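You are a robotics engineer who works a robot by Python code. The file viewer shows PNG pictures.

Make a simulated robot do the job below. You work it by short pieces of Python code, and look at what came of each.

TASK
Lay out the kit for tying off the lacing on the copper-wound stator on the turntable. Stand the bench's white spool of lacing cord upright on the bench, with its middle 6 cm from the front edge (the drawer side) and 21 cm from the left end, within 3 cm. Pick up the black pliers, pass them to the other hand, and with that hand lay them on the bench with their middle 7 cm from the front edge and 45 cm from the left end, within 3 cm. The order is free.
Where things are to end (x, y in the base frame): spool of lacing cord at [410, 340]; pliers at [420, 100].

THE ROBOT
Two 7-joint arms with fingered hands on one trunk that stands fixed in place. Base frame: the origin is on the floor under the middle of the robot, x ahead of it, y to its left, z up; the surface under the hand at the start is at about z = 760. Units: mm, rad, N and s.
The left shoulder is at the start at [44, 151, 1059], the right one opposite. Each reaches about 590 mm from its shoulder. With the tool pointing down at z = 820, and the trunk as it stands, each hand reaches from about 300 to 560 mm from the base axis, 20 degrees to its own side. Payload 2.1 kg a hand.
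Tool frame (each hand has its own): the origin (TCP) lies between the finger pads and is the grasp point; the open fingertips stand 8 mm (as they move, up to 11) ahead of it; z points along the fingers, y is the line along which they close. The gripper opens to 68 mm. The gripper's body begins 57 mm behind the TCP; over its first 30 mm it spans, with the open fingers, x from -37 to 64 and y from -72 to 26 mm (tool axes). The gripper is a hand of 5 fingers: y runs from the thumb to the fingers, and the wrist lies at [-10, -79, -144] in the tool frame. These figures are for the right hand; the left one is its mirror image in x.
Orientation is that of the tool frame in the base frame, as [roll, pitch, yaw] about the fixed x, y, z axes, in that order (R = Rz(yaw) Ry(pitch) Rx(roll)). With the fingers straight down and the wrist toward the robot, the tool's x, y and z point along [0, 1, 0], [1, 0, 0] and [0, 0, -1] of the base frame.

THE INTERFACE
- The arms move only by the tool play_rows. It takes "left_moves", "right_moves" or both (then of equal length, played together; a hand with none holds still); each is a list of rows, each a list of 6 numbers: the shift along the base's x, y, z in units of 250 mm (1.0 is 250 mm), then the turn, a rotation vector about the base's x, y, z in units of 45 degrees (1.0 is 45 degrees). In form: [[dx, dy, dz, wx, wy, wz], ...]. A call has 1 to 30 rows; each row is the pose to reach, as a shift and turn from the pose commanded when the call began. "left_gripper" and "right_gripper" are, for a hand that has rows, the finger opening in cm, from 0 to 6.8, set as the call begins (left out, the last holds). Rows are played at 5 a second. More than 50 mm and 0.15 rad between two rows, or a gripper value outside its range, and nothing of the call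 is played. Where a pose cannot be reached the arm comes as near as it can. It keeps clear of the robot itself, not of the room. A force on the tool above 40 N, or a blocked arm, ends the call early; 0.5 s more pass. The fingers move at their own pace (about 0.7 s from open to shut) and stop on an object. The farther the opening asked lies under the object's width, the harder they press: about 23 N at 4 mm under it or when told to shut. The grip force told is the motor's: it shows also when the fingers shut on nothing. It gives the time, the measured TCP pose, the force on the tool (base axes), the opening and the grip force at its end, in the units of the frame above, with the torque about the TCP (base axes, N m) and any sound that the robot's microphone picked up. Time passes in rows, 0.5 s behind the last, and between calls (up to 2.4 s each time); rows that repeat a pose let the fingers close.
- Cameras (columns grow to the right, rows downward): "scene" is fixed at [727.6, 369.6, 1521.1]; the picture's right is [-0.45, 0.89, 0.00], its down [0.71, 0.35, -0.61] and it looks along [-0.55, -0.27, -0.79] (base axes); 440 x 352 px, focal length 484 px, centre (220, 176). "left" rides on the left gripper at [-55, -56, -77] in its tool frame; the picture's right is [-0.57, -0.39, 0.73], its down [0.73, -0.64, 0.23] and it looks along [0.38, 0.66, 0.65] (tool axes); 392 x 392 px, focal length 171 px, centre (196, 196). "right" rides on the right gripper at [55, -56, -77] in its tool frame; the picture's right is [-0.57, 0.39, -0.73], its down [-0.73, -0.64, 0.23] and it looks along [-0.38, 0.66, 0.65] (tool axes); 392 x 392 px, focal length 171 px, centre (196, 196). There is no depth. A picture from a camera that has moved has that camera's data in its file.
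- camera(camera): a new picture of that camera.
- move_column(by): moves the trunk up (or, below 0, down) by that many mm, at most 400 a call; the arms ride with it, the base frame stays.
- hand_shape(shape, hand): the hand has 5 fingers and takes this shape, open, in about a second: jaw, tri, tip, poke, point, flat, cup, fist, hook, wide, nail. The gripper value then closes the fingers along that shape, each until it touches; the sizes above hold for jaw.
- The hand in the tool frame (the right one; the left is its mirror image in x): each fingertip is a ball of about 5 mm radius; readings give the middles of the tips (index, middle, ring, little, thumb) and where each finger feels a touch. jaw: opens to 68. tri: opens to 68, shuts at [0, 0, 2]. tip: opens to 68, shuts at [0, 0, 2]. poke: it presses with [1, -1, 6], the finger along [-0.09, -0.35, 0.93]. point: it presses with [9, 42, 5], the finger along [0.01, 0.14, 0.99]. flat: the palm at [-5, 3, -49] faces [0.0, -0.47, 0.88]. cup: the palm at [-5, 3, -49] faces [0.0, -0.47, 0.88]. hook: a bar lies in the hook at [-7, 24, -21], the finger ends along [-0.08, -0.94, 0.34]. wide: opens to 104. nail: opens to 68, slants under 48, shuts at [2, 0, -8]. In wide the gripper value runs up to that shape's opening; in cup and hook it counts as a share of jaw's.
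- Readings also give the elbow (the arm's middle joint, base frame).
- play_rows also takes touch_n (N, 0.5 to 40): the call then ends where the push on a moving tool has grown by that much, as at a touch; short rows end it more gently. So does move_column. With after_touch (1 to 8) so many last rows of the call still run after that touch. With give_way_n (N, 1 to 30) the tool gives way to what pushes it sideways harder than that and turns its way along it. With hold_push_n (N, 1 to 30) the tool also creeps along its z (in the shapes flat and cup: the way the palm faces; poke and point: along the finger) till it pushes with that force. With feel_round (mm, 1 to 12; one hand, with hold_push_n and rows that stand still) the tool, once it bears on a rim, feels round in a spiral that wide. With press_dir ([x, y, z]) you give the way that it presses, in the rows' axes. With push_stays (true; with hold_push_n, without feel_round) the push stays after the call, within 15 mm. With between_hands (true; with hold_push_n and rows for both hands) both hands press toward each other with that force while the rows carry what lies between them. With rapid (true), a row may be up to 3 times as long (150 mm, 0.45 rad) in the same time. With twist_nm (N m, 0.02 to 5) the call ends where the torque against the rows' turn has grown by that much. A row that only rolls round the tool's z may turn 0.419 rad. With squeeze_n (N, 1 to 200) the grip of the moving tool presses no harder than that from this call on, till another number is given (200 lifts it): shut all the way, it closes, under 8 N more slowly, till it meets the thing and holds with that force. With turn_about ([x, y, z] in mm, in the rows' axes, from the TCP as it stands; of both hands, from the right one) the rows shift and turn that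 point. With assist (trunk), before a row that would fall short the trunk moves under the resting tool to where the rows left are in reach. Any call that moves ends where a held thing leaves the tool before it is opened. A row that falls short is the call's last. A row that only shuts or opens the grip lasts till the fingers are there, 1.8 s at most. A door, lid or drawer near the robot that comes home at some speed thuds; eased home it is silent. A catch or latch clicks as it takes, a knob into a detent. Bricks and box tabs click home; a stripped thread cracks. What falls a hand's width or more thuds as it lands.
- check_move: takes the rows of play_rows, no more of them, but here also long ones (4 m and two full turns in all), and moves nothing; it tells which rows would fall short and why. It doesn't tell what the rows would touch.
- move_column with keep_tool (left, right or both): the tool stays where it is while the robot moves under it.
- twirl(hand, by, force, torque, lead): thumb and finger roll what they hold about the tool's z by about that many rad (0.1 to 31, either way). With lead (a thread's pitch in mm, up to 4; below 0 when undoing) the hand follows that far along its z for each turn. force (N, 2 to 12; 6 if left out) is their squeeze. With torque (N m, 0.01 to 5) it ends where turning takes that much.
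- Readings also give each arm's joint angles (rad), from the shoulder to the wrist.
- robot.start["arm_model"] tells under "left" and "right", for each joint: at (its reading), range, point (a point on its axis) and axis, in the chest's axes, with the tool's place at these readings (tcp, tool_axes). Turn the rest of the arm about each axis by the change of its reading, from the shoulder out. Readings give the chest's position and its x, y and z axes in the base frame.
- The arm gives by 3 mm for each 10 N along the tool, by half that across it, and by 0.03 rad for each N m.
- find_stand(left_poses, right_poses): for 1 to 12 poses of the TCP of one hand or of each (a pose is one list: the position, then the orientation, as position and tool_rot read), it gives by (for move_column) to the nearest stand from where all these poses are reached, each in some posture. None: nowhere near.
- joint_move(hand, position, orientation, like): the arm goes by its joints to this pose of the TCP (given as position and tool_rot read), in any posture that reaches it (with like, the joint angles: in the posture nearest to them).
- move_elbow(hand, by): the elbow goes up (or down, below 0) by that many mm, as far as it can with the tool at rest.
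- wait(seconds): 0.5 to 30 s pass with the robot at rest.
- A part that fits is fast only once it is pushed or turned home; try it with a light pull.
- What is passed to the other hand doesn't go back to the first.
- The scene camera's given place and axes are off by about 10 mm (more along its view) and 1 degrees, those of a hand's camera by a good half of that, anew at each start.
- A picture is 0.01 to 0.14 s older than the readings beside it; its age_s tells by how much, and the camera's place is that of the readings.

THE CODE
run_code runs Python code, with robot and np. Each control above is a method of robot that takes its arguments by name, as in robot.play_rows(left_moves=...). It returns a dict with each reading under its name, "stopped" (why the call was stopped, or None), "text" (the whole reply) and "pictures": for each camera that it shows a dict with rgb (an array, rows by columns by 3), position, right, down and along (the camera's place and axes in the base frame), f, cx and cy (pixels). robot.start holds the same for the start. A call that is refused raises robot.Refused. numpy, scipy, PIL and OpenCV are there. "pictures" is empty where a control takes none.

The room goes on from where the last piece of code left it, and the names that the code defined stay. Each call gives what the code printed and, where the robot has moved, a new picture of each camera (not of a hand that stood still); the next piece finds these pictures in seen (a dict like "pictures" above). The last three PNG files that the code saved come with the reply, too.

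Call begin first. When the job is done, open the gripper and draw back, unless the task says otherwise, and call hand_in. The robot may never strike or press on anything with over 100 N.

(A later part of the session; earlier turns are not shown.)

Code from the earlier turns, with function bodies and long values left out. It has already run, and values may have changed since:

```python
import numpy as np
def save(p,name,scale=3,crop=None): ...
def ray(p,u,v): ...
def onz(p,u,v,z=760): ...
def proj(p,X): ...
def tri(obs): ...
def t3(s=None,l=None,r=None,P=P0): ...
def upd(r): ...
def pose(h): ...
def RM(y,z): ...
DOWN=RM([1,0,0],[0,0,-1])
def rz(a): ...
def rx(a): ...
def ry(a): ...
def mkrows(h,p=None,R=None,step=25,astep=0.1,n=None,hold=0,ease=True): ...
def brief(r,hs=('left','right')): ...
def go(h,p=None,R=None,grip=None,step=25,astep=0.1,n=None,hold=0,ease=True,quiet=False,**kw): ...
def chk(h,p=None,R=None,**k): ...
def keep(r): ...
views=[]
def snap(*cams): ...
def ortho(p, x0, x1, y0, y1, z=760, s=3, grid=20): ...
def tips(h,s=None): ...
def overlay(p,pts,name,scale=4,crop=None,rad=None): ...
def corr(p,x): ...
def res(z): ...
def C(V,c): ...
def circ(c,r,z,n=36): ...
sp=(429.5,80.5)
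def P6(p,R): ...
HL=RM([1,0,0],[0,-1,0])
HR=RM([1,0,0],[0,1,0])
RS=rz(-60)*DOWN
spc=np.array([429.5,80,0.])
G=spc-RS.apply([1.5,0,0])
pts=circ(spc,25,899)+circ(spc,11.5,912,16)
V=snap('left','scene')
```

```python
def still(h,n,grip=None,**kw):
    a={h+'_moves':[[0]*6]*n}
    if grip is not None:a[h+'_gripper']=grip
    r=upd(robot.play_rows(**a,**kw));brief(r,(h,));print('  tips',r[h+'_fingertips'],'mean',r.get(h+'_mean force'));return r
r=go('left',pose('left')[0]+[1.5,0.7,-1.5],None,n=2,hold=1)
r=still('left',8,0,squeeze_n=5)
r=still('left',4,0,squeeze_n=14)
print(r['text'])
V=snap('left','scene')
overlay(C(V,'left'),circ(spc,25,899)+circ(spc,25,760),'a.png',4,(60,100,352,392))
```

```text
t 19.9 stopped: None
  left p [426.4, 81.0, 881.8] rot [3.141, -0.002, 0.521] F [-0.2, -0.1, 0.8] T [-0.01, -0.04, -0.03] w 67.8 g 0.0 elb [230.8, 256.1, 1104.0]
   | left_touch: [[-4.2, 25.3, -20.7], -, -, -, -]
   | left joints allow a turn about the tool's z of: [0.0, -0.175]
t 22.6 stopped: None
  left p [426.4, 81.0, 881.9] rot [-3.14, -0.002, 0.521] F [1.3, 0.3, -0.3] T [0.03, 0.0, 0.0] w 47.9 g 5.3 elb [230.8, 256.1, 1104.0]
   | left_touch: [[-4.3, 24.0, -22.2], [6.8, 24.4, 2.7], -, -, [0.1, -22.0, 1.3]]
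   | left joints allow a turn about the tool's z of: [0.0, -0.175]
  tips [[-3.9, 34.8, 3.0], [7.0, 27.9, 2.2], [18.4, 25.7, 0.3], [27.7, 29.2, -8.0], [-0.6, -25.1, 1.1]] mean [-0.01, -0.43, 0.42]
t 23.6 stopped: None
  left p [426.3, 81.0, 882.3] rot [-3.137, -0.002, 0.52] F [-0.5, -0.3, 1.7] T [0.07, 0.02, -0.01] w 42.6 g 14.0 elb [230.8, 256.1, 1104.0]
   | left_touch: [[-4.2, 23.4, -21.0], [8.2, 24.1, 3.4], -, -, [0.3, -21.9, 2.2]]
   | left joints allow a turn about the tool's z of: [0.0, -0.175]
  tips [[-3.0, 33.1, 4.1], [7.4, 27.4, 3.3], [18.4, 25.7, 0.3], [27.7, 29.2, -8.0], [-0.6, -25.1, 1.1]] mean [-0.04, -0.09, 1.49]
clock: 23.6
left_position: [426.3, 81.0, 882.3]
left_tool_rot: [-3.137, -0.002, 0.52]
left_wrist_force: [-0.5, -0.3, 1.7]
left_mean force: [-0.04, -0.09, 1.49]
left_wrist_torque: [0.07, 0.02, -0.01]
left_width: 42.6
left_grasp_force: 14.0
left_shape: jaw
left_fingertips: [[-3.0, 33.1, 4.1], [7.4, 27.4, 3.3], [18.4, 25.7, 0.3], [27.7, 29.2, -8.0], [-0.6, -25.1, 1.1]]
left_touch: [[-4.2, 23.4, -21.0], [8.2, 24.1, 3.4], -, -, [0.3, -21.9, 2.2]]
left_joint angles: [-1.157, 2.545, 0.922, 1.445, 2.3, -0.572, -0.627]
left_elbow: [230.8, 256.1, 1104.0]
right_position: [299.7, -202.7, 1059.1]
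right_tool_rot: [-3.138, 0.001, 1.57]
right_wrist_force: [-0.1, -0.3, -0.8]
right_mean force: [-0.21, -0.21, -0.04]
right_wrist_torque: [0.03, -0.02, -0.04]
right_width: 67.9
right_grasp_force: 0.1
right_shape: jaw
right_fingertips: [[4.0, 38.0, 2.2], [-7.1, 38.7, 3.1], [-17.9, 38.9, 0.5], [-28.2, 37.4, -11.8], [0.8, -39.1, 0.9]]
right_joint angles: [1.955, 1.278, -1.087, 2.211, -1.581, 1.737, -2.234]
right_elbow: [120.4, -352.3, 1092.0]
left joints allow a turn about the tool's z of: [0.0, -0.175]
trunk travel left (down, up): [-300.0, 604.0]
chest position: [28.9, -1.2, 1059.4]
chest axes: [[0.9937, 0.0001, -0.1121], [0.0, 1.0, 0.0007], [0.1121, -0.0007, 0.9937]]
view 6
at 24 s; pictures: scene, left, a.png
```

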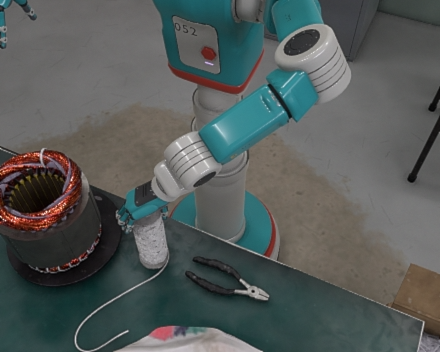

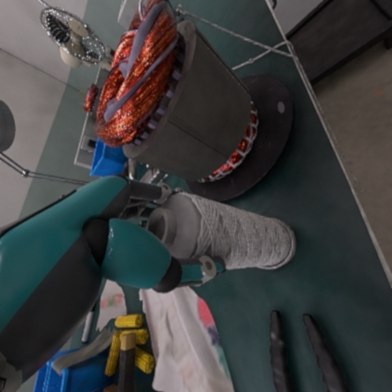

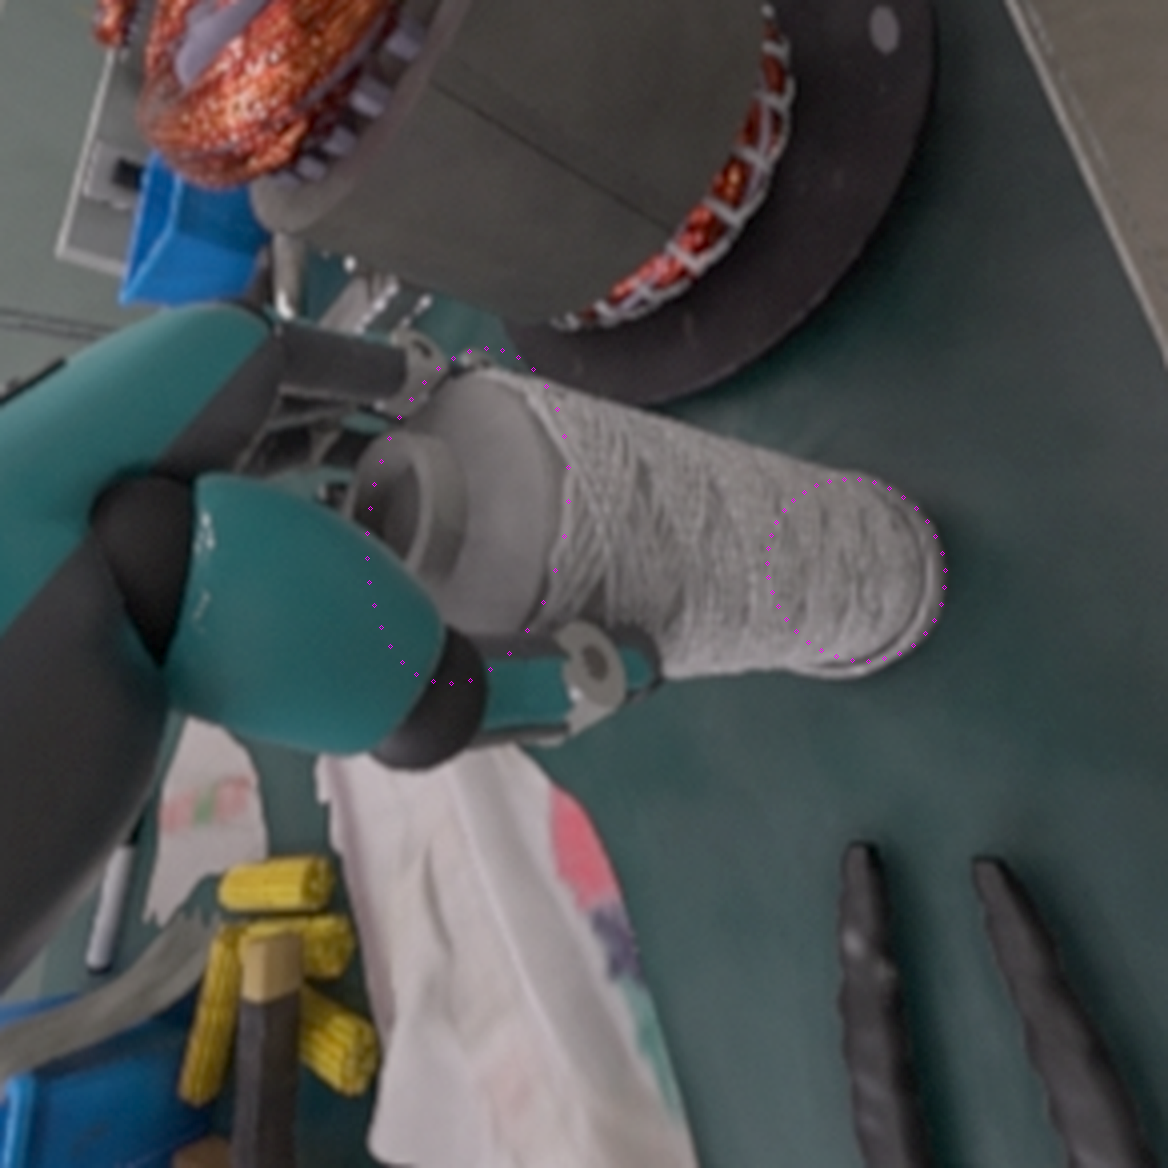

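```python
pg,Rg=pose('left')
r=go('left',pg+[0,0,30],None,step=6,hold=4)
print(r['left_fingertips'],r.get('left_mean force'))
V=snap('left','scene')
overlay(C(V,'left'),[],'a.png',4,(60,100,352,392))
overlay(C(V,'scene'),[],'b.png',4,(20,130,300,352))
```

```text
t 26.0 stopped: None
  left p [428.3, 82.5, 910.3] rot [-3.139, -0.002, 0.52] F [0.3, -0.3, -1.5] T [-0.02, 0.03, 0.01] w 41.2 g 14.5 elb [227.6, 257.2, 1117.7]
   | left_touch: [[-4.9, 23.9, -21.2], [6.9, 25.9, 3.1], -, -, [-0.1, -20.5, 2.0]]
   | left joints allow a turn about the tool's z of: [0.175, -0.175]
[[-3.9, 33.9, 2.7], [8.1, 28.1, 3.0], [18.4, 25.7, 0.3], [27.7, 29.2, -8.0], [-1.0, -23.9, 1.8]] [0.2, 0.08, -1.76]
view 7
at 26 s; pictures: scene, left, a.png, b.png
```

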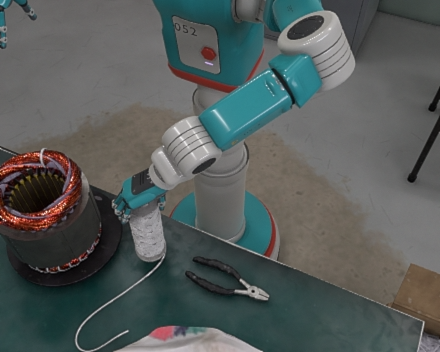

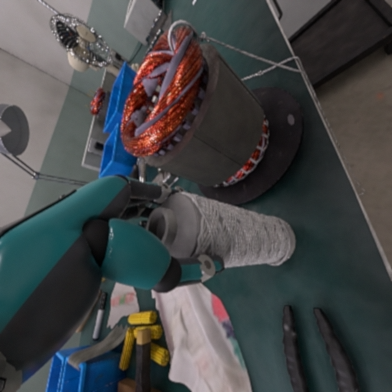

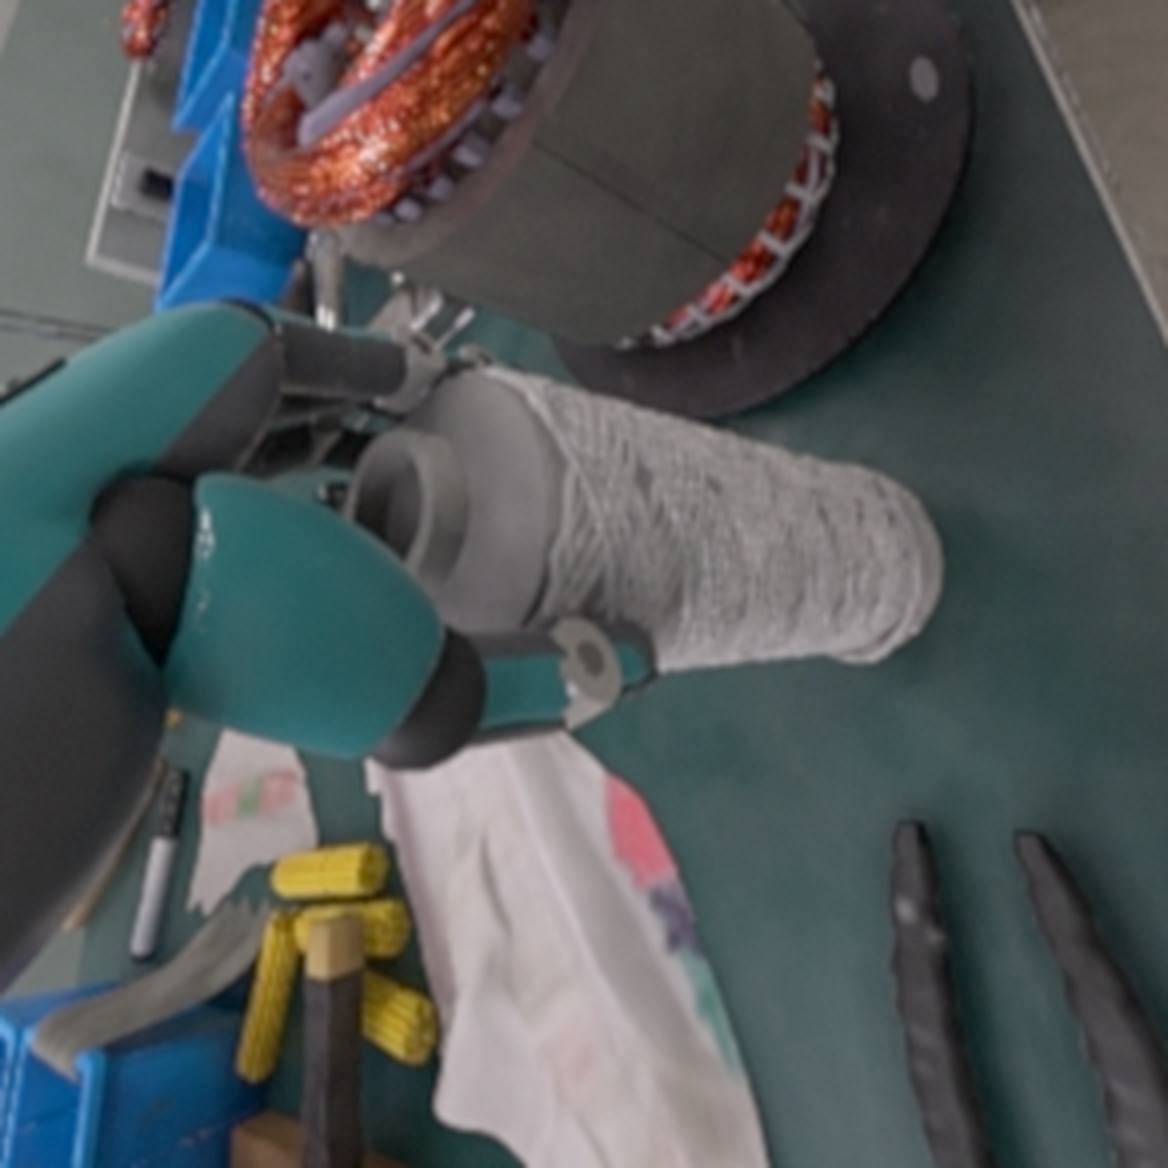

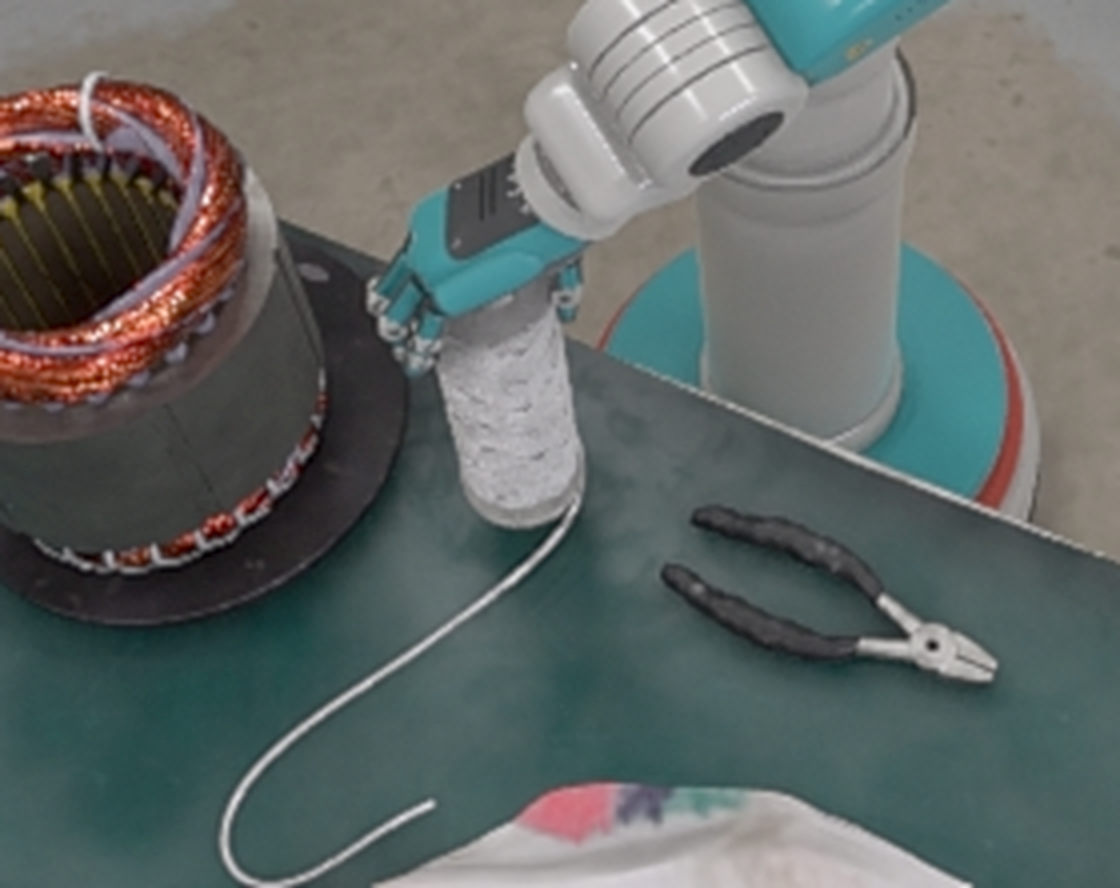

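```python
r=go('left',[440,100,950],rz(-45)*DOWN,step=12,astep=0.05,hold=2)
r=upd(robot.move_column(by=120));brief(r);print(r['chest position'],r['chest axes'])
V=snap('left','scene')
overlay(C(V,'scene'),[],'b.png',3)
```

```text
t 27.9 stopped: None
  left p [438.7, 100.4, 949.3] rot [3.14, 0.001, 0.786] F [0.0, 0.4, -1.2] T [-0.02, 0.0, 0.01] w 41.4 g 13.8 elb [215.2, 260.2, 1146.9]
   | left_touch: [[-4.9, 23.9, -21.0], [7.2, 25.8, 3.1], -, -, [0.1, -21.0, 1.4]]
   | left joints allow a turn about the tool's z of: [0.349, -0.175]
t 29.9 stopped: None
  left p [440.4, 99.5, 1070.3] rot [3.14, 0.002, 0.786] F [0.2, 0.1, -1.6] T [0.03, -0.01, 0.01] w 41.4 g 14.0 elb [210.0, 261.2, 1246.8]
  right p [299.5, -201.6, 1178.3] rot [3.139, -0.003, 1.57] F [0.2, 0.2, 0.3] T [0.0, 0.0, -0.02] w 67.9 g 0.1 elb [134.2, -342.7, 1194.7]
   | left_touch: [[-4.8, 23.8, -21.0], [7.2, 25.6, 3.2], -, -, [0.4, -20.6, 1.3]]
[18.6, -0.7, 1181.1] [[0.9982, 0.0, -0.0604], [0.0, 1.0, 0.0004], [0.0604, -0.0004, 0.9982]]
view 8
at 31 s; pictures: scene, right, left, b.png
```

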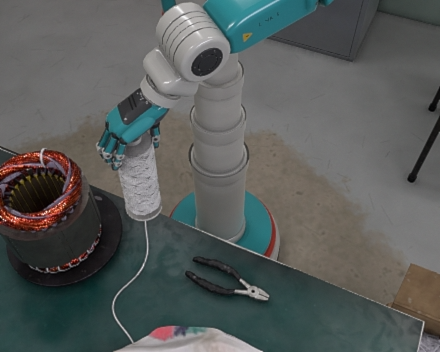

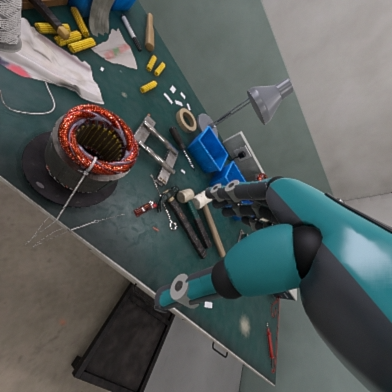

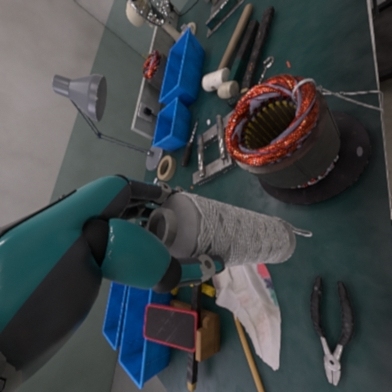

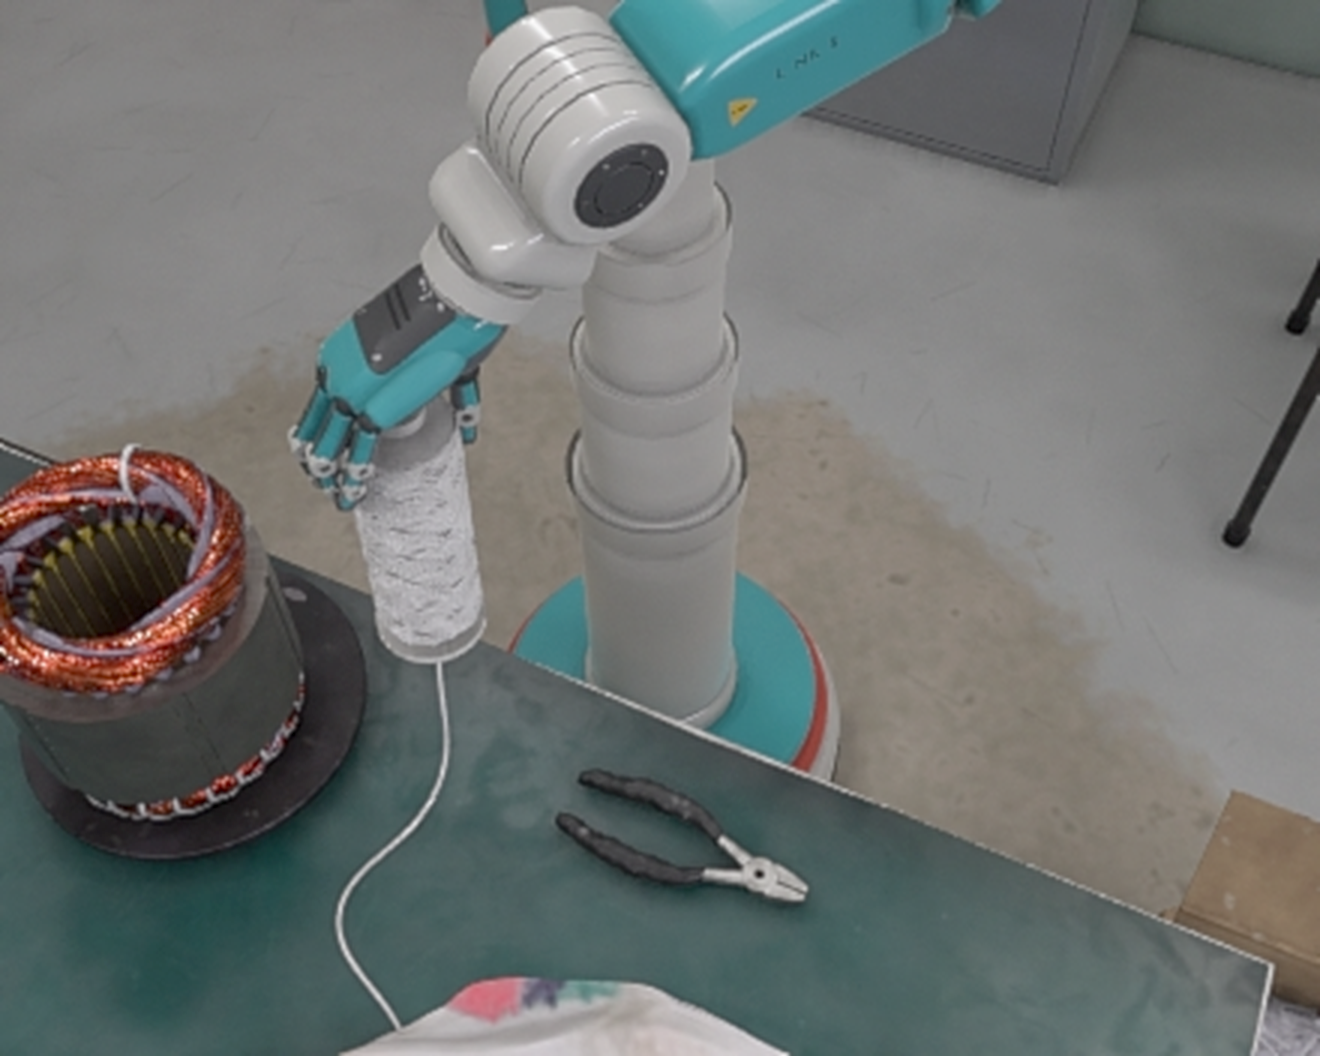

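```python
r=upd(robot.move_column(by=150));brief(r);print(r['chest position'],r['chest axes'])
r=upd(robot.wait(seconds=1));print(r.get('left_mean force'))
V=snap('left','scene','right')
overlay(C(V,'scene'),[],'b.png',3)
overlay(C(V,'right'),[],'c.png',5,(0,0,200,220))
```

```text
t 33.5 stopped: None
  left p [439.8, 99.9, 1219.2] rot [3.14, 0.002, 0.786] F [-0.7, -0.1, -1.9] T [0.05, 0.01, 0.0] w 41.4 g 14.0 elb [205.7, 257.8, 1395.7]
  right p [298.8, -201.8, 1329.6] rot [3.139, -0.003, 1.57] F [0.8, 0.1, 0.1] T [0.01, 0.01, -0.01] w 67.9 g 0.0 elb [135.5, -338.6, 1338.8]
   | left_touch: [[-3.9, 25.1, -21.6], [6.7, 27.3, 3.7], [15.8, 22.2, 0.2], -, [-1.4, -20.0, 1.9]]
[10.5, -0.1, 1330.7] [[0.9997, 0.0, -0.0228], [0.0, 1.0, 0.0005], [0.0228, -0.0005, 0.9997]]
[0.04, -0.12, -1.83]
view 9
at 36 s; pictures: scene, right, left, b.png, c.png
```

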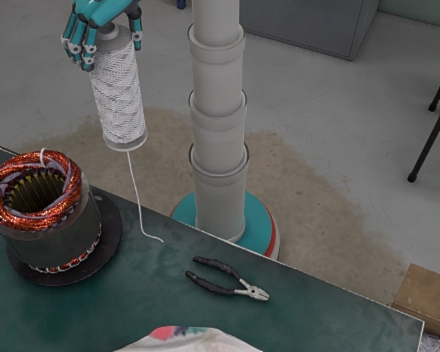

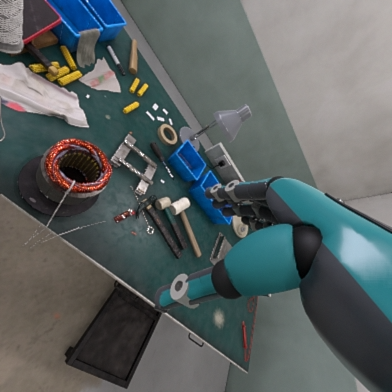

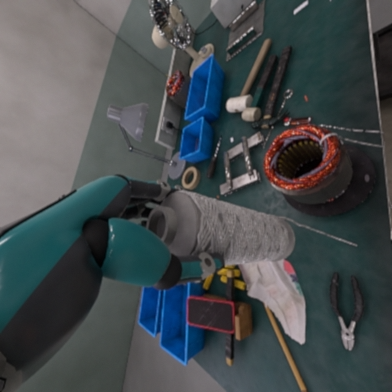

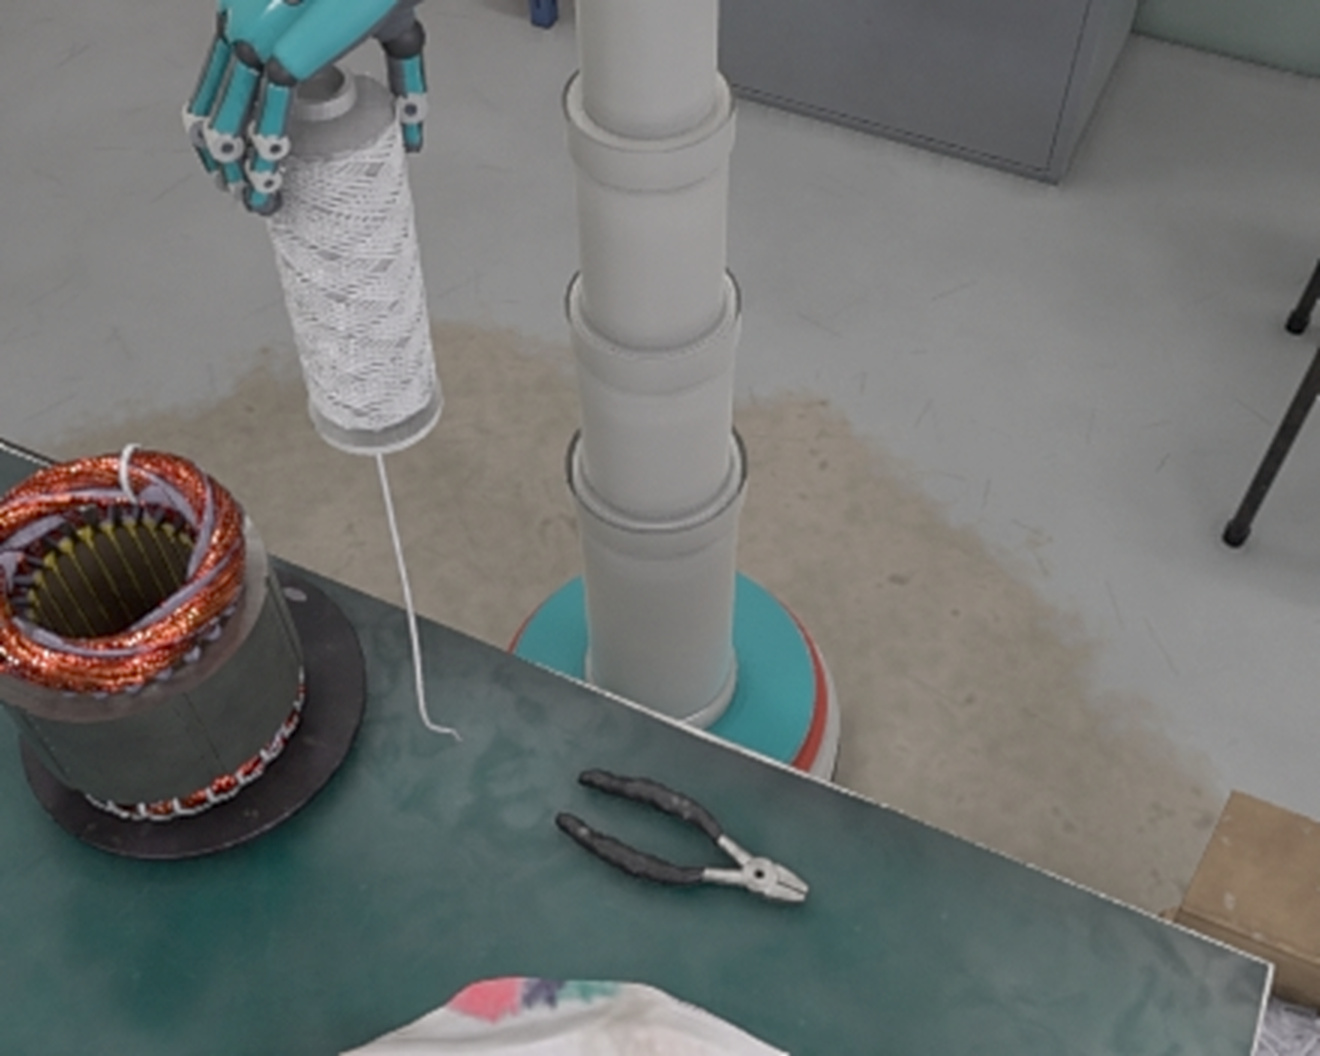

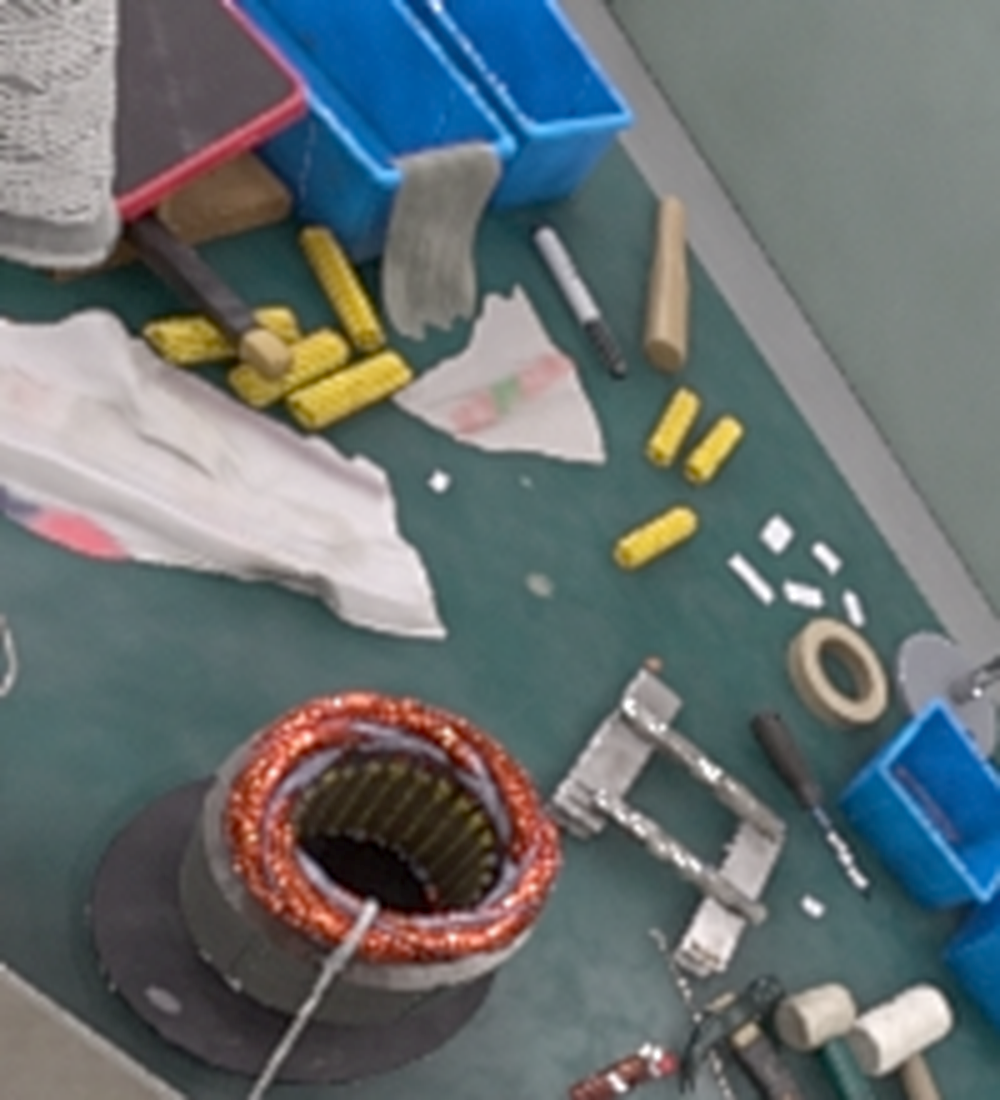

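```python
c=chk('left',[400,300,1219],rz(-10)*DOWN,step=18,astep=0.06)
if 'every row' in c['text']:
    r=go('left',[400,300,1219],rz(-10)*DOWN,step=18,astep=0.06,hold=1,squeeze_n=16)
    c=chk('left',[372,450,1210],rz(30)*DOWN,step=15,astep=0.06)
    if 'every row' in c['text']:
        r=go('left',[372,450,1210],rz(30)*DOWN,step=15,astep=0.06,hold=2)
V=snap('left','scene')
overlay(C(V,'left'),[],'a.png',3)
```

```text
left [400, 300, 1219] -> every row is in reach
left fingertips at the last pose, as now bent (base frame): [[433.0, 291.0, 1216.0], [430.0, 303.0, 1216.0], [429.0, 314.0, 1219.0], [433.0, 323.0, 1227.0], [377.0, 305.0, 1217.0]]
t 40.5 stopped: None
  left p [401.5, 302.6, 1219.3] rot [3.138, 0.002, 1.396] F [0.2, -0.7, -2.3] T [-0.05, 0.02, 0.01] w 40.5 g 16.5 elb [116.8, 340.2, 1388.8]
   | left_touch: [[-4.3, 24.2, -21.1], [6.6, 27.0, 3.1], [16.9, 23.0, 0.2], -, [0.2, -20.0, 2.2]]
   | left joints allow a turn about the tool's z of: [0.873, -1.92]
left [372, 450, 1210] -> every row is in reach
left fingertips at the last pose, as now bent (base frame): [[400.0, 461.0, 1206.0], [392.0, 469.0, 1207.0], [384.0, 477.0, 1210.0], [382.0, 487.0, 1218.0], [352.0, 437.0, 1208.0]]
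t 44.8 stopped: None
  left p [368.0, 447.3, 1209.7] rot [-3.14, -0.003, 2.096] F [-0.1, 0.8, -2.0] T [0.02, 0.03, -0.01] w 40.5 g 16.4 elb [98.4, 349.2, 1376.6]
   | left_touch: [[-4.6, 24.8, -20.9], [7.4, 27.6, 3.3], [17.5, 23.0, 1.0], -, [-0.9, -20.1, 1.6]]
   | left joints allow a turn about the tool's z of: [0.698, -1.222]
view 10
at 45 s; pictures: scene, left, a.png
```

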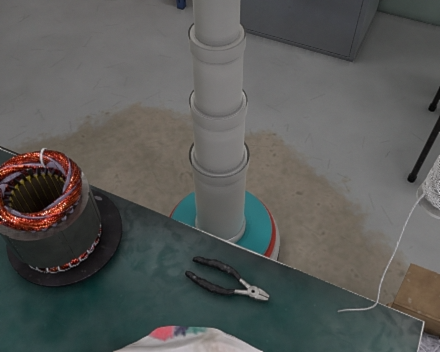

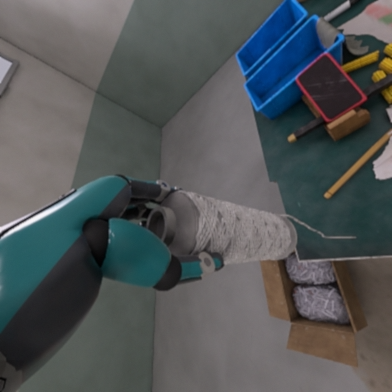

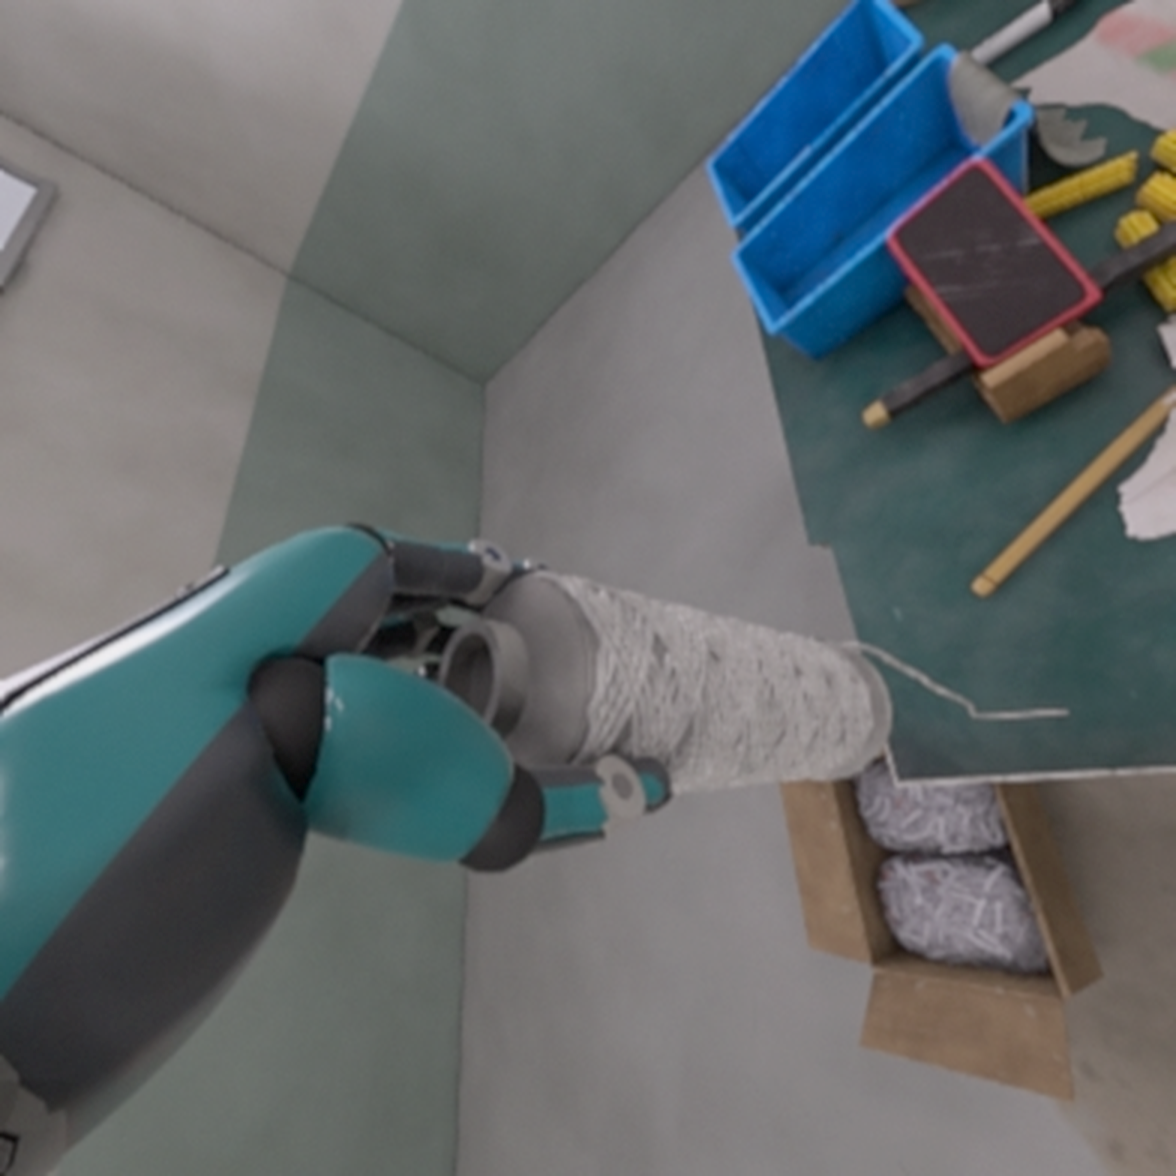

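```python
print('notch',onz(C(V,'left'),832/3,548/3),onz(C(V,'left'),808/3,545/3),'corner',onz(C(V,'left'),898/3,780/3))
RP=rz(30)*DOWN
def col(by,quiet=False,**k):
    r=upd(robot.move_column(by=by,**k))
    if not quiet: brief(r); print('  chest',r['chest position'])
    return r
def cgo(h,p,R=None,**k):
    kk={a:k[a] for a in('step','astep','n') if a in k}
    c=robot.check_move(**{h+'_moves':mkrows(h,p,R,**kk)})
    if 'every row is in reach' not in c['text']:
        print(c['text']);raise Exception('not in reach')
    r=go(h,p,R,**k)
    if r['stopped']: raise Exception('stopped: '+str(r['stopped']))
    return r
cgo('left',[400,455,1190],RP,step=12,hold=1);col(-60)
cgo('left',[430,425,1115],RP,step=12,hold=1);col(-60)
V=snap('left','scene')
overlay(C(V,'left'),[],'a.png',4,(192,80,392,330))
```

```text
notch [584.3 533.4 760. ] [597.4 556.8 760. ] corner [353.3 528.1 760. ]
t 47.3 stopped: None
  left p [402.6, 455.4, 1189.9] rot [3.137, -0.001, 2.095] F [-1.0, 0.0, -2.5] T [0.02, 0.0, 0.0] w 40.5 g 16.5 elb [144.1, 332.5, 1367.6]
   | left_touch: [[-5.2, 25.4, -21.7], [7.0, 27.0, 2.8], [17.3, 23.2, 1.2], -, [-0.1, -20.4, 1.9]]
   | left joints allow a turn about the tool's z of: [0.175, -0.698]
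t 48.8 stopped: None
  left p [402.2, 455.7, 1130.4] rot [3.141, -0.001, 2.094] F [-1.6, -0.5, -2.0] T [-0.03, 0.04, -0.03] w 40.5 g 16.3 elb [145.8, 332.8, 1308.6]
  right p [298.9, -200.1, 1271.1] rot [3.139, 0.0, 1.57] F [-0.9, -0.9, -0.7] T [0.01, -0.01, 0.01] w 67.9 g 0.0 elb [136.2, -342.5, 1280.6]
   | left_touch: [[-5.1, 24.9, -20.2], [6.5, 27.6, 3.9], [17.0, 23.2, -0.1], -, [0.4, -19.4, 2.0]]
  chest [11.0, 2.2, 1270.8]
t 50.5 stopped: None
  left p [432.7, 424.9, 1115.0] rot [3.141, -0.001, 2.094] F [0.3, 1.2, -2.3] T [0.04, -0.01, 0.01] w 40.5 g 15.9 elb [173.5, 311.6, 1304.3]
   | left_touch: [[-6.0, 24.7, -20.7], [6.7, 27.3, 2.8], [16.9, 23.4, 0.5], -, [-0.5, -19.8, 2.5]]
   | left joints allow a turn about the tool's z of: [0.0, -0.524]
t 51.9 stopped: None
  left p [429.5, 425.5, 1055.3] rot [3.141, -0.001, 2.094] F [0.4, 0.5, -1.5] T [-0.03, 0.01, -0.02] w 40.5 g 16.7 elb [171.1, 318.9, 1242.9]
  right p [298.3, -201.4, 1212.0] rot [3.139, -0.002, 1.57] F [0.6, 0.3, -0.7] T [0.02, 0.01, 0.0] w 67.9 g 0.1 elb [139.7, -342.3, 1216.6]
   | left_touch: [[-4.9, 25.1, -21.0], [7.4, 27.0, 3.8], [17.2, 23.6, 0.2], -, [0.0, -20.4, 2.3]]
  chest [15.3, 1.8, 1212.7]
view 11
at 52 s; pictures: scene, right, left, a.png
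```

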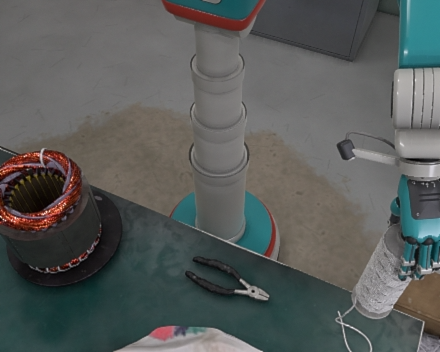

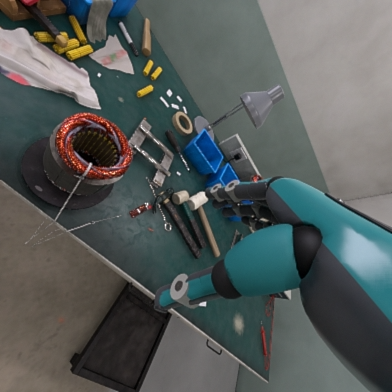

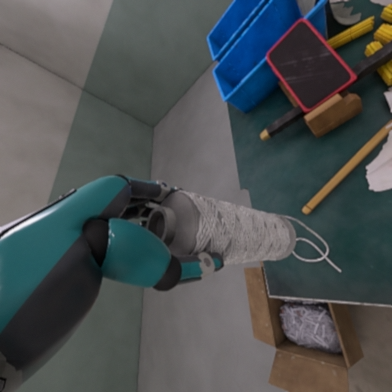

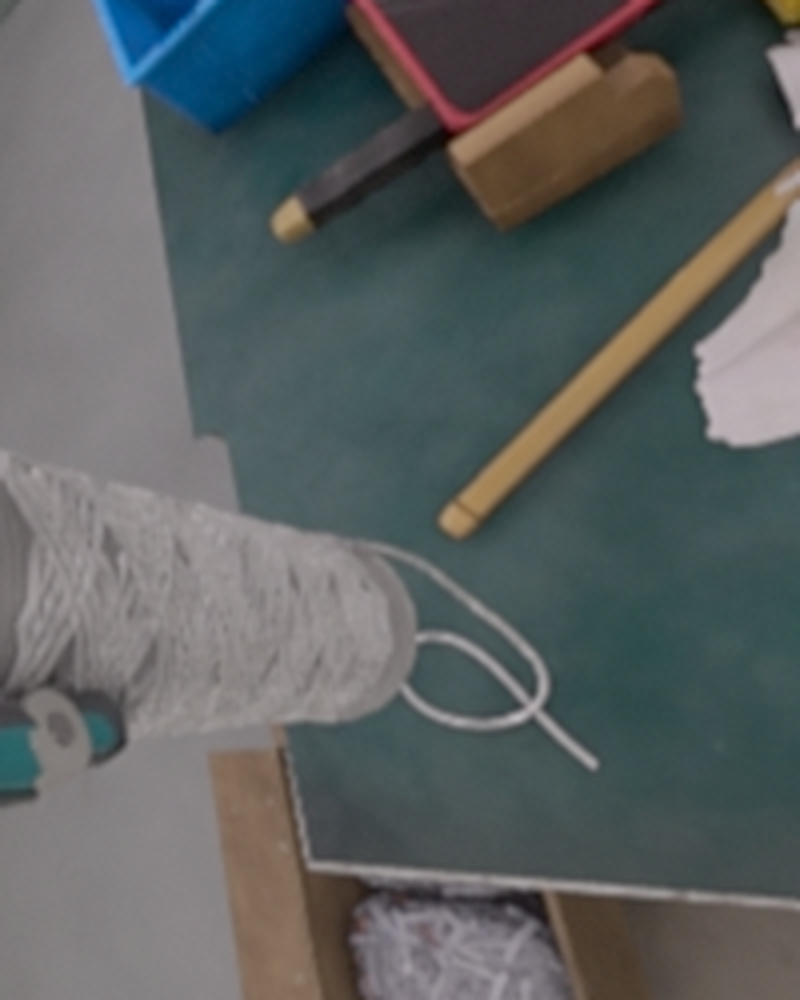

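```python
cgo('left',[442,375,1045],RP,step=12,hold=1);col(-75)
cgo('left',[445,340,965],RP,step=12,hold=1)
V=snap('left','scene')
overlay(C(V,'left'),[],'a.png',4,(192,80,392,330))
col(-40)
cgo('left',[410,336,905],RP,step=10,hold=2)
V=snap('left','scene')
overlay(C(V,'left'),circ((410,337),25,760),'b.png',4,(192,80,392,330))
overlay(C(V,'scene'),circ((410,337),25,760),'c.png',5,(220,200,440,352))
```

```text
t 54.1 stopped: None
  left p [443.4, 373.6, 1045.7] rot [3.141, 0.0, 2.091] F [0.6, 0.0, -1.5] T [-0.02, -0.03, 0.0] w 40.5 g 16.3 elb [177.2, 308.4, 1260.6]
   | left_touch: [[-4.7, 24.2, -20.8], [7.2, 26.8, 2.6], [16.7, 23.3, 1.0], -, [0.1, -20.4, 2.4]]
   | left joints allow a turn about the tool's z of: [0.349, -0.698]
t 55.8 stopped: None
  left p [443.2, 375.6, 969.3] rot [-3.142, 0.001, 2.093] F [-0.8, -0.2, -2.2] T [-0.01, 0.0, 0.0] w 40.5 g 16.0 elb [174.7, 317.4, 1183.5]
  right p [298.4, -201.3, 1135.2] rot [3.139, -0.002, 1.57] F [-1.0, -0.7, -0.6] T [-0.01, 0.02, 0.04] w 67.9 g 0.2 elb [147.0, -342.1, 1139.4]
   | left_touch: [[-4.7, 24.4, -21.5], [6.6, 27.2, 3.4], [16.9, 23.8, 1.0], -, [-0.8, -20.0, 2.6]]
  chest [19.8, 0.7, 1135.4]
t 57.6 stopped: None
  left p [445.4, 337.3, 966.8] rot [3.14, 0.001, 2.093] F [-0.3, 0.4, -2.1] T [0.01, 0.03, 0.02] w 40.5 g 16.2 elb [179.8, 305.6, 1190.2]
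   | left_touch: [[-5.5, 25.7, -21.7], [6.7, 26.9, 3.2], [17.1, 23.3, 0.8], -, [-0.6, -19.0, 1.8]]
   | left joints allow a turn about the tool's z of: [0.524, -0.698]
view 12
t 59.1 stopped: None
  left p [445.6, 339.8, 926.0] rot [3.139, -0.001, 2.093] F [0.3, 0.3, -1.3] T [-0.01, 0.03, 0.0] w 40.5 g 16.1 elb [178.9, 311.8, 1154.3]
  right p [299.1, -201.6, 1095.5] rot [3.139, -0.002, 1.57] F [-0.6, 0.7, -0.4] T [0.0, -0.02, 0.03] w 67.9 g 0.1 elb [146.1, -342.9, 1103.6]
   | left_touch: [[-5.6, 25.6, -21.3], [6.4, 27.2, 3.6], [17.7, 23.0, 1.3], -, [-0.2, -19.7, 3.1]]
  chest [24.5, 0.2, 1097.2]
t 60.8 stopped: None
  left p [410.5, 335.2, 903.0] rot [-3.142, -0.001, 2.093] F [1.6, 0.7, -1.5] T [-0.02, 0.01, 0.01] w 40.5 g 16.5 elb [156.5, 329.4, 1150.3]
   | left_touch: [[-5.2, 25.6, -21.1], [7.1, 27.2, 2.5], [16.7, 22.5, 0.9], -, [0.3, -19.9, 2.3]]
   | left joints allow a turn about the tool's z of: [0.349, -1.222]
view 13
at 61 s; pictures: scene, right, left, a.png, b.png, c.png
```

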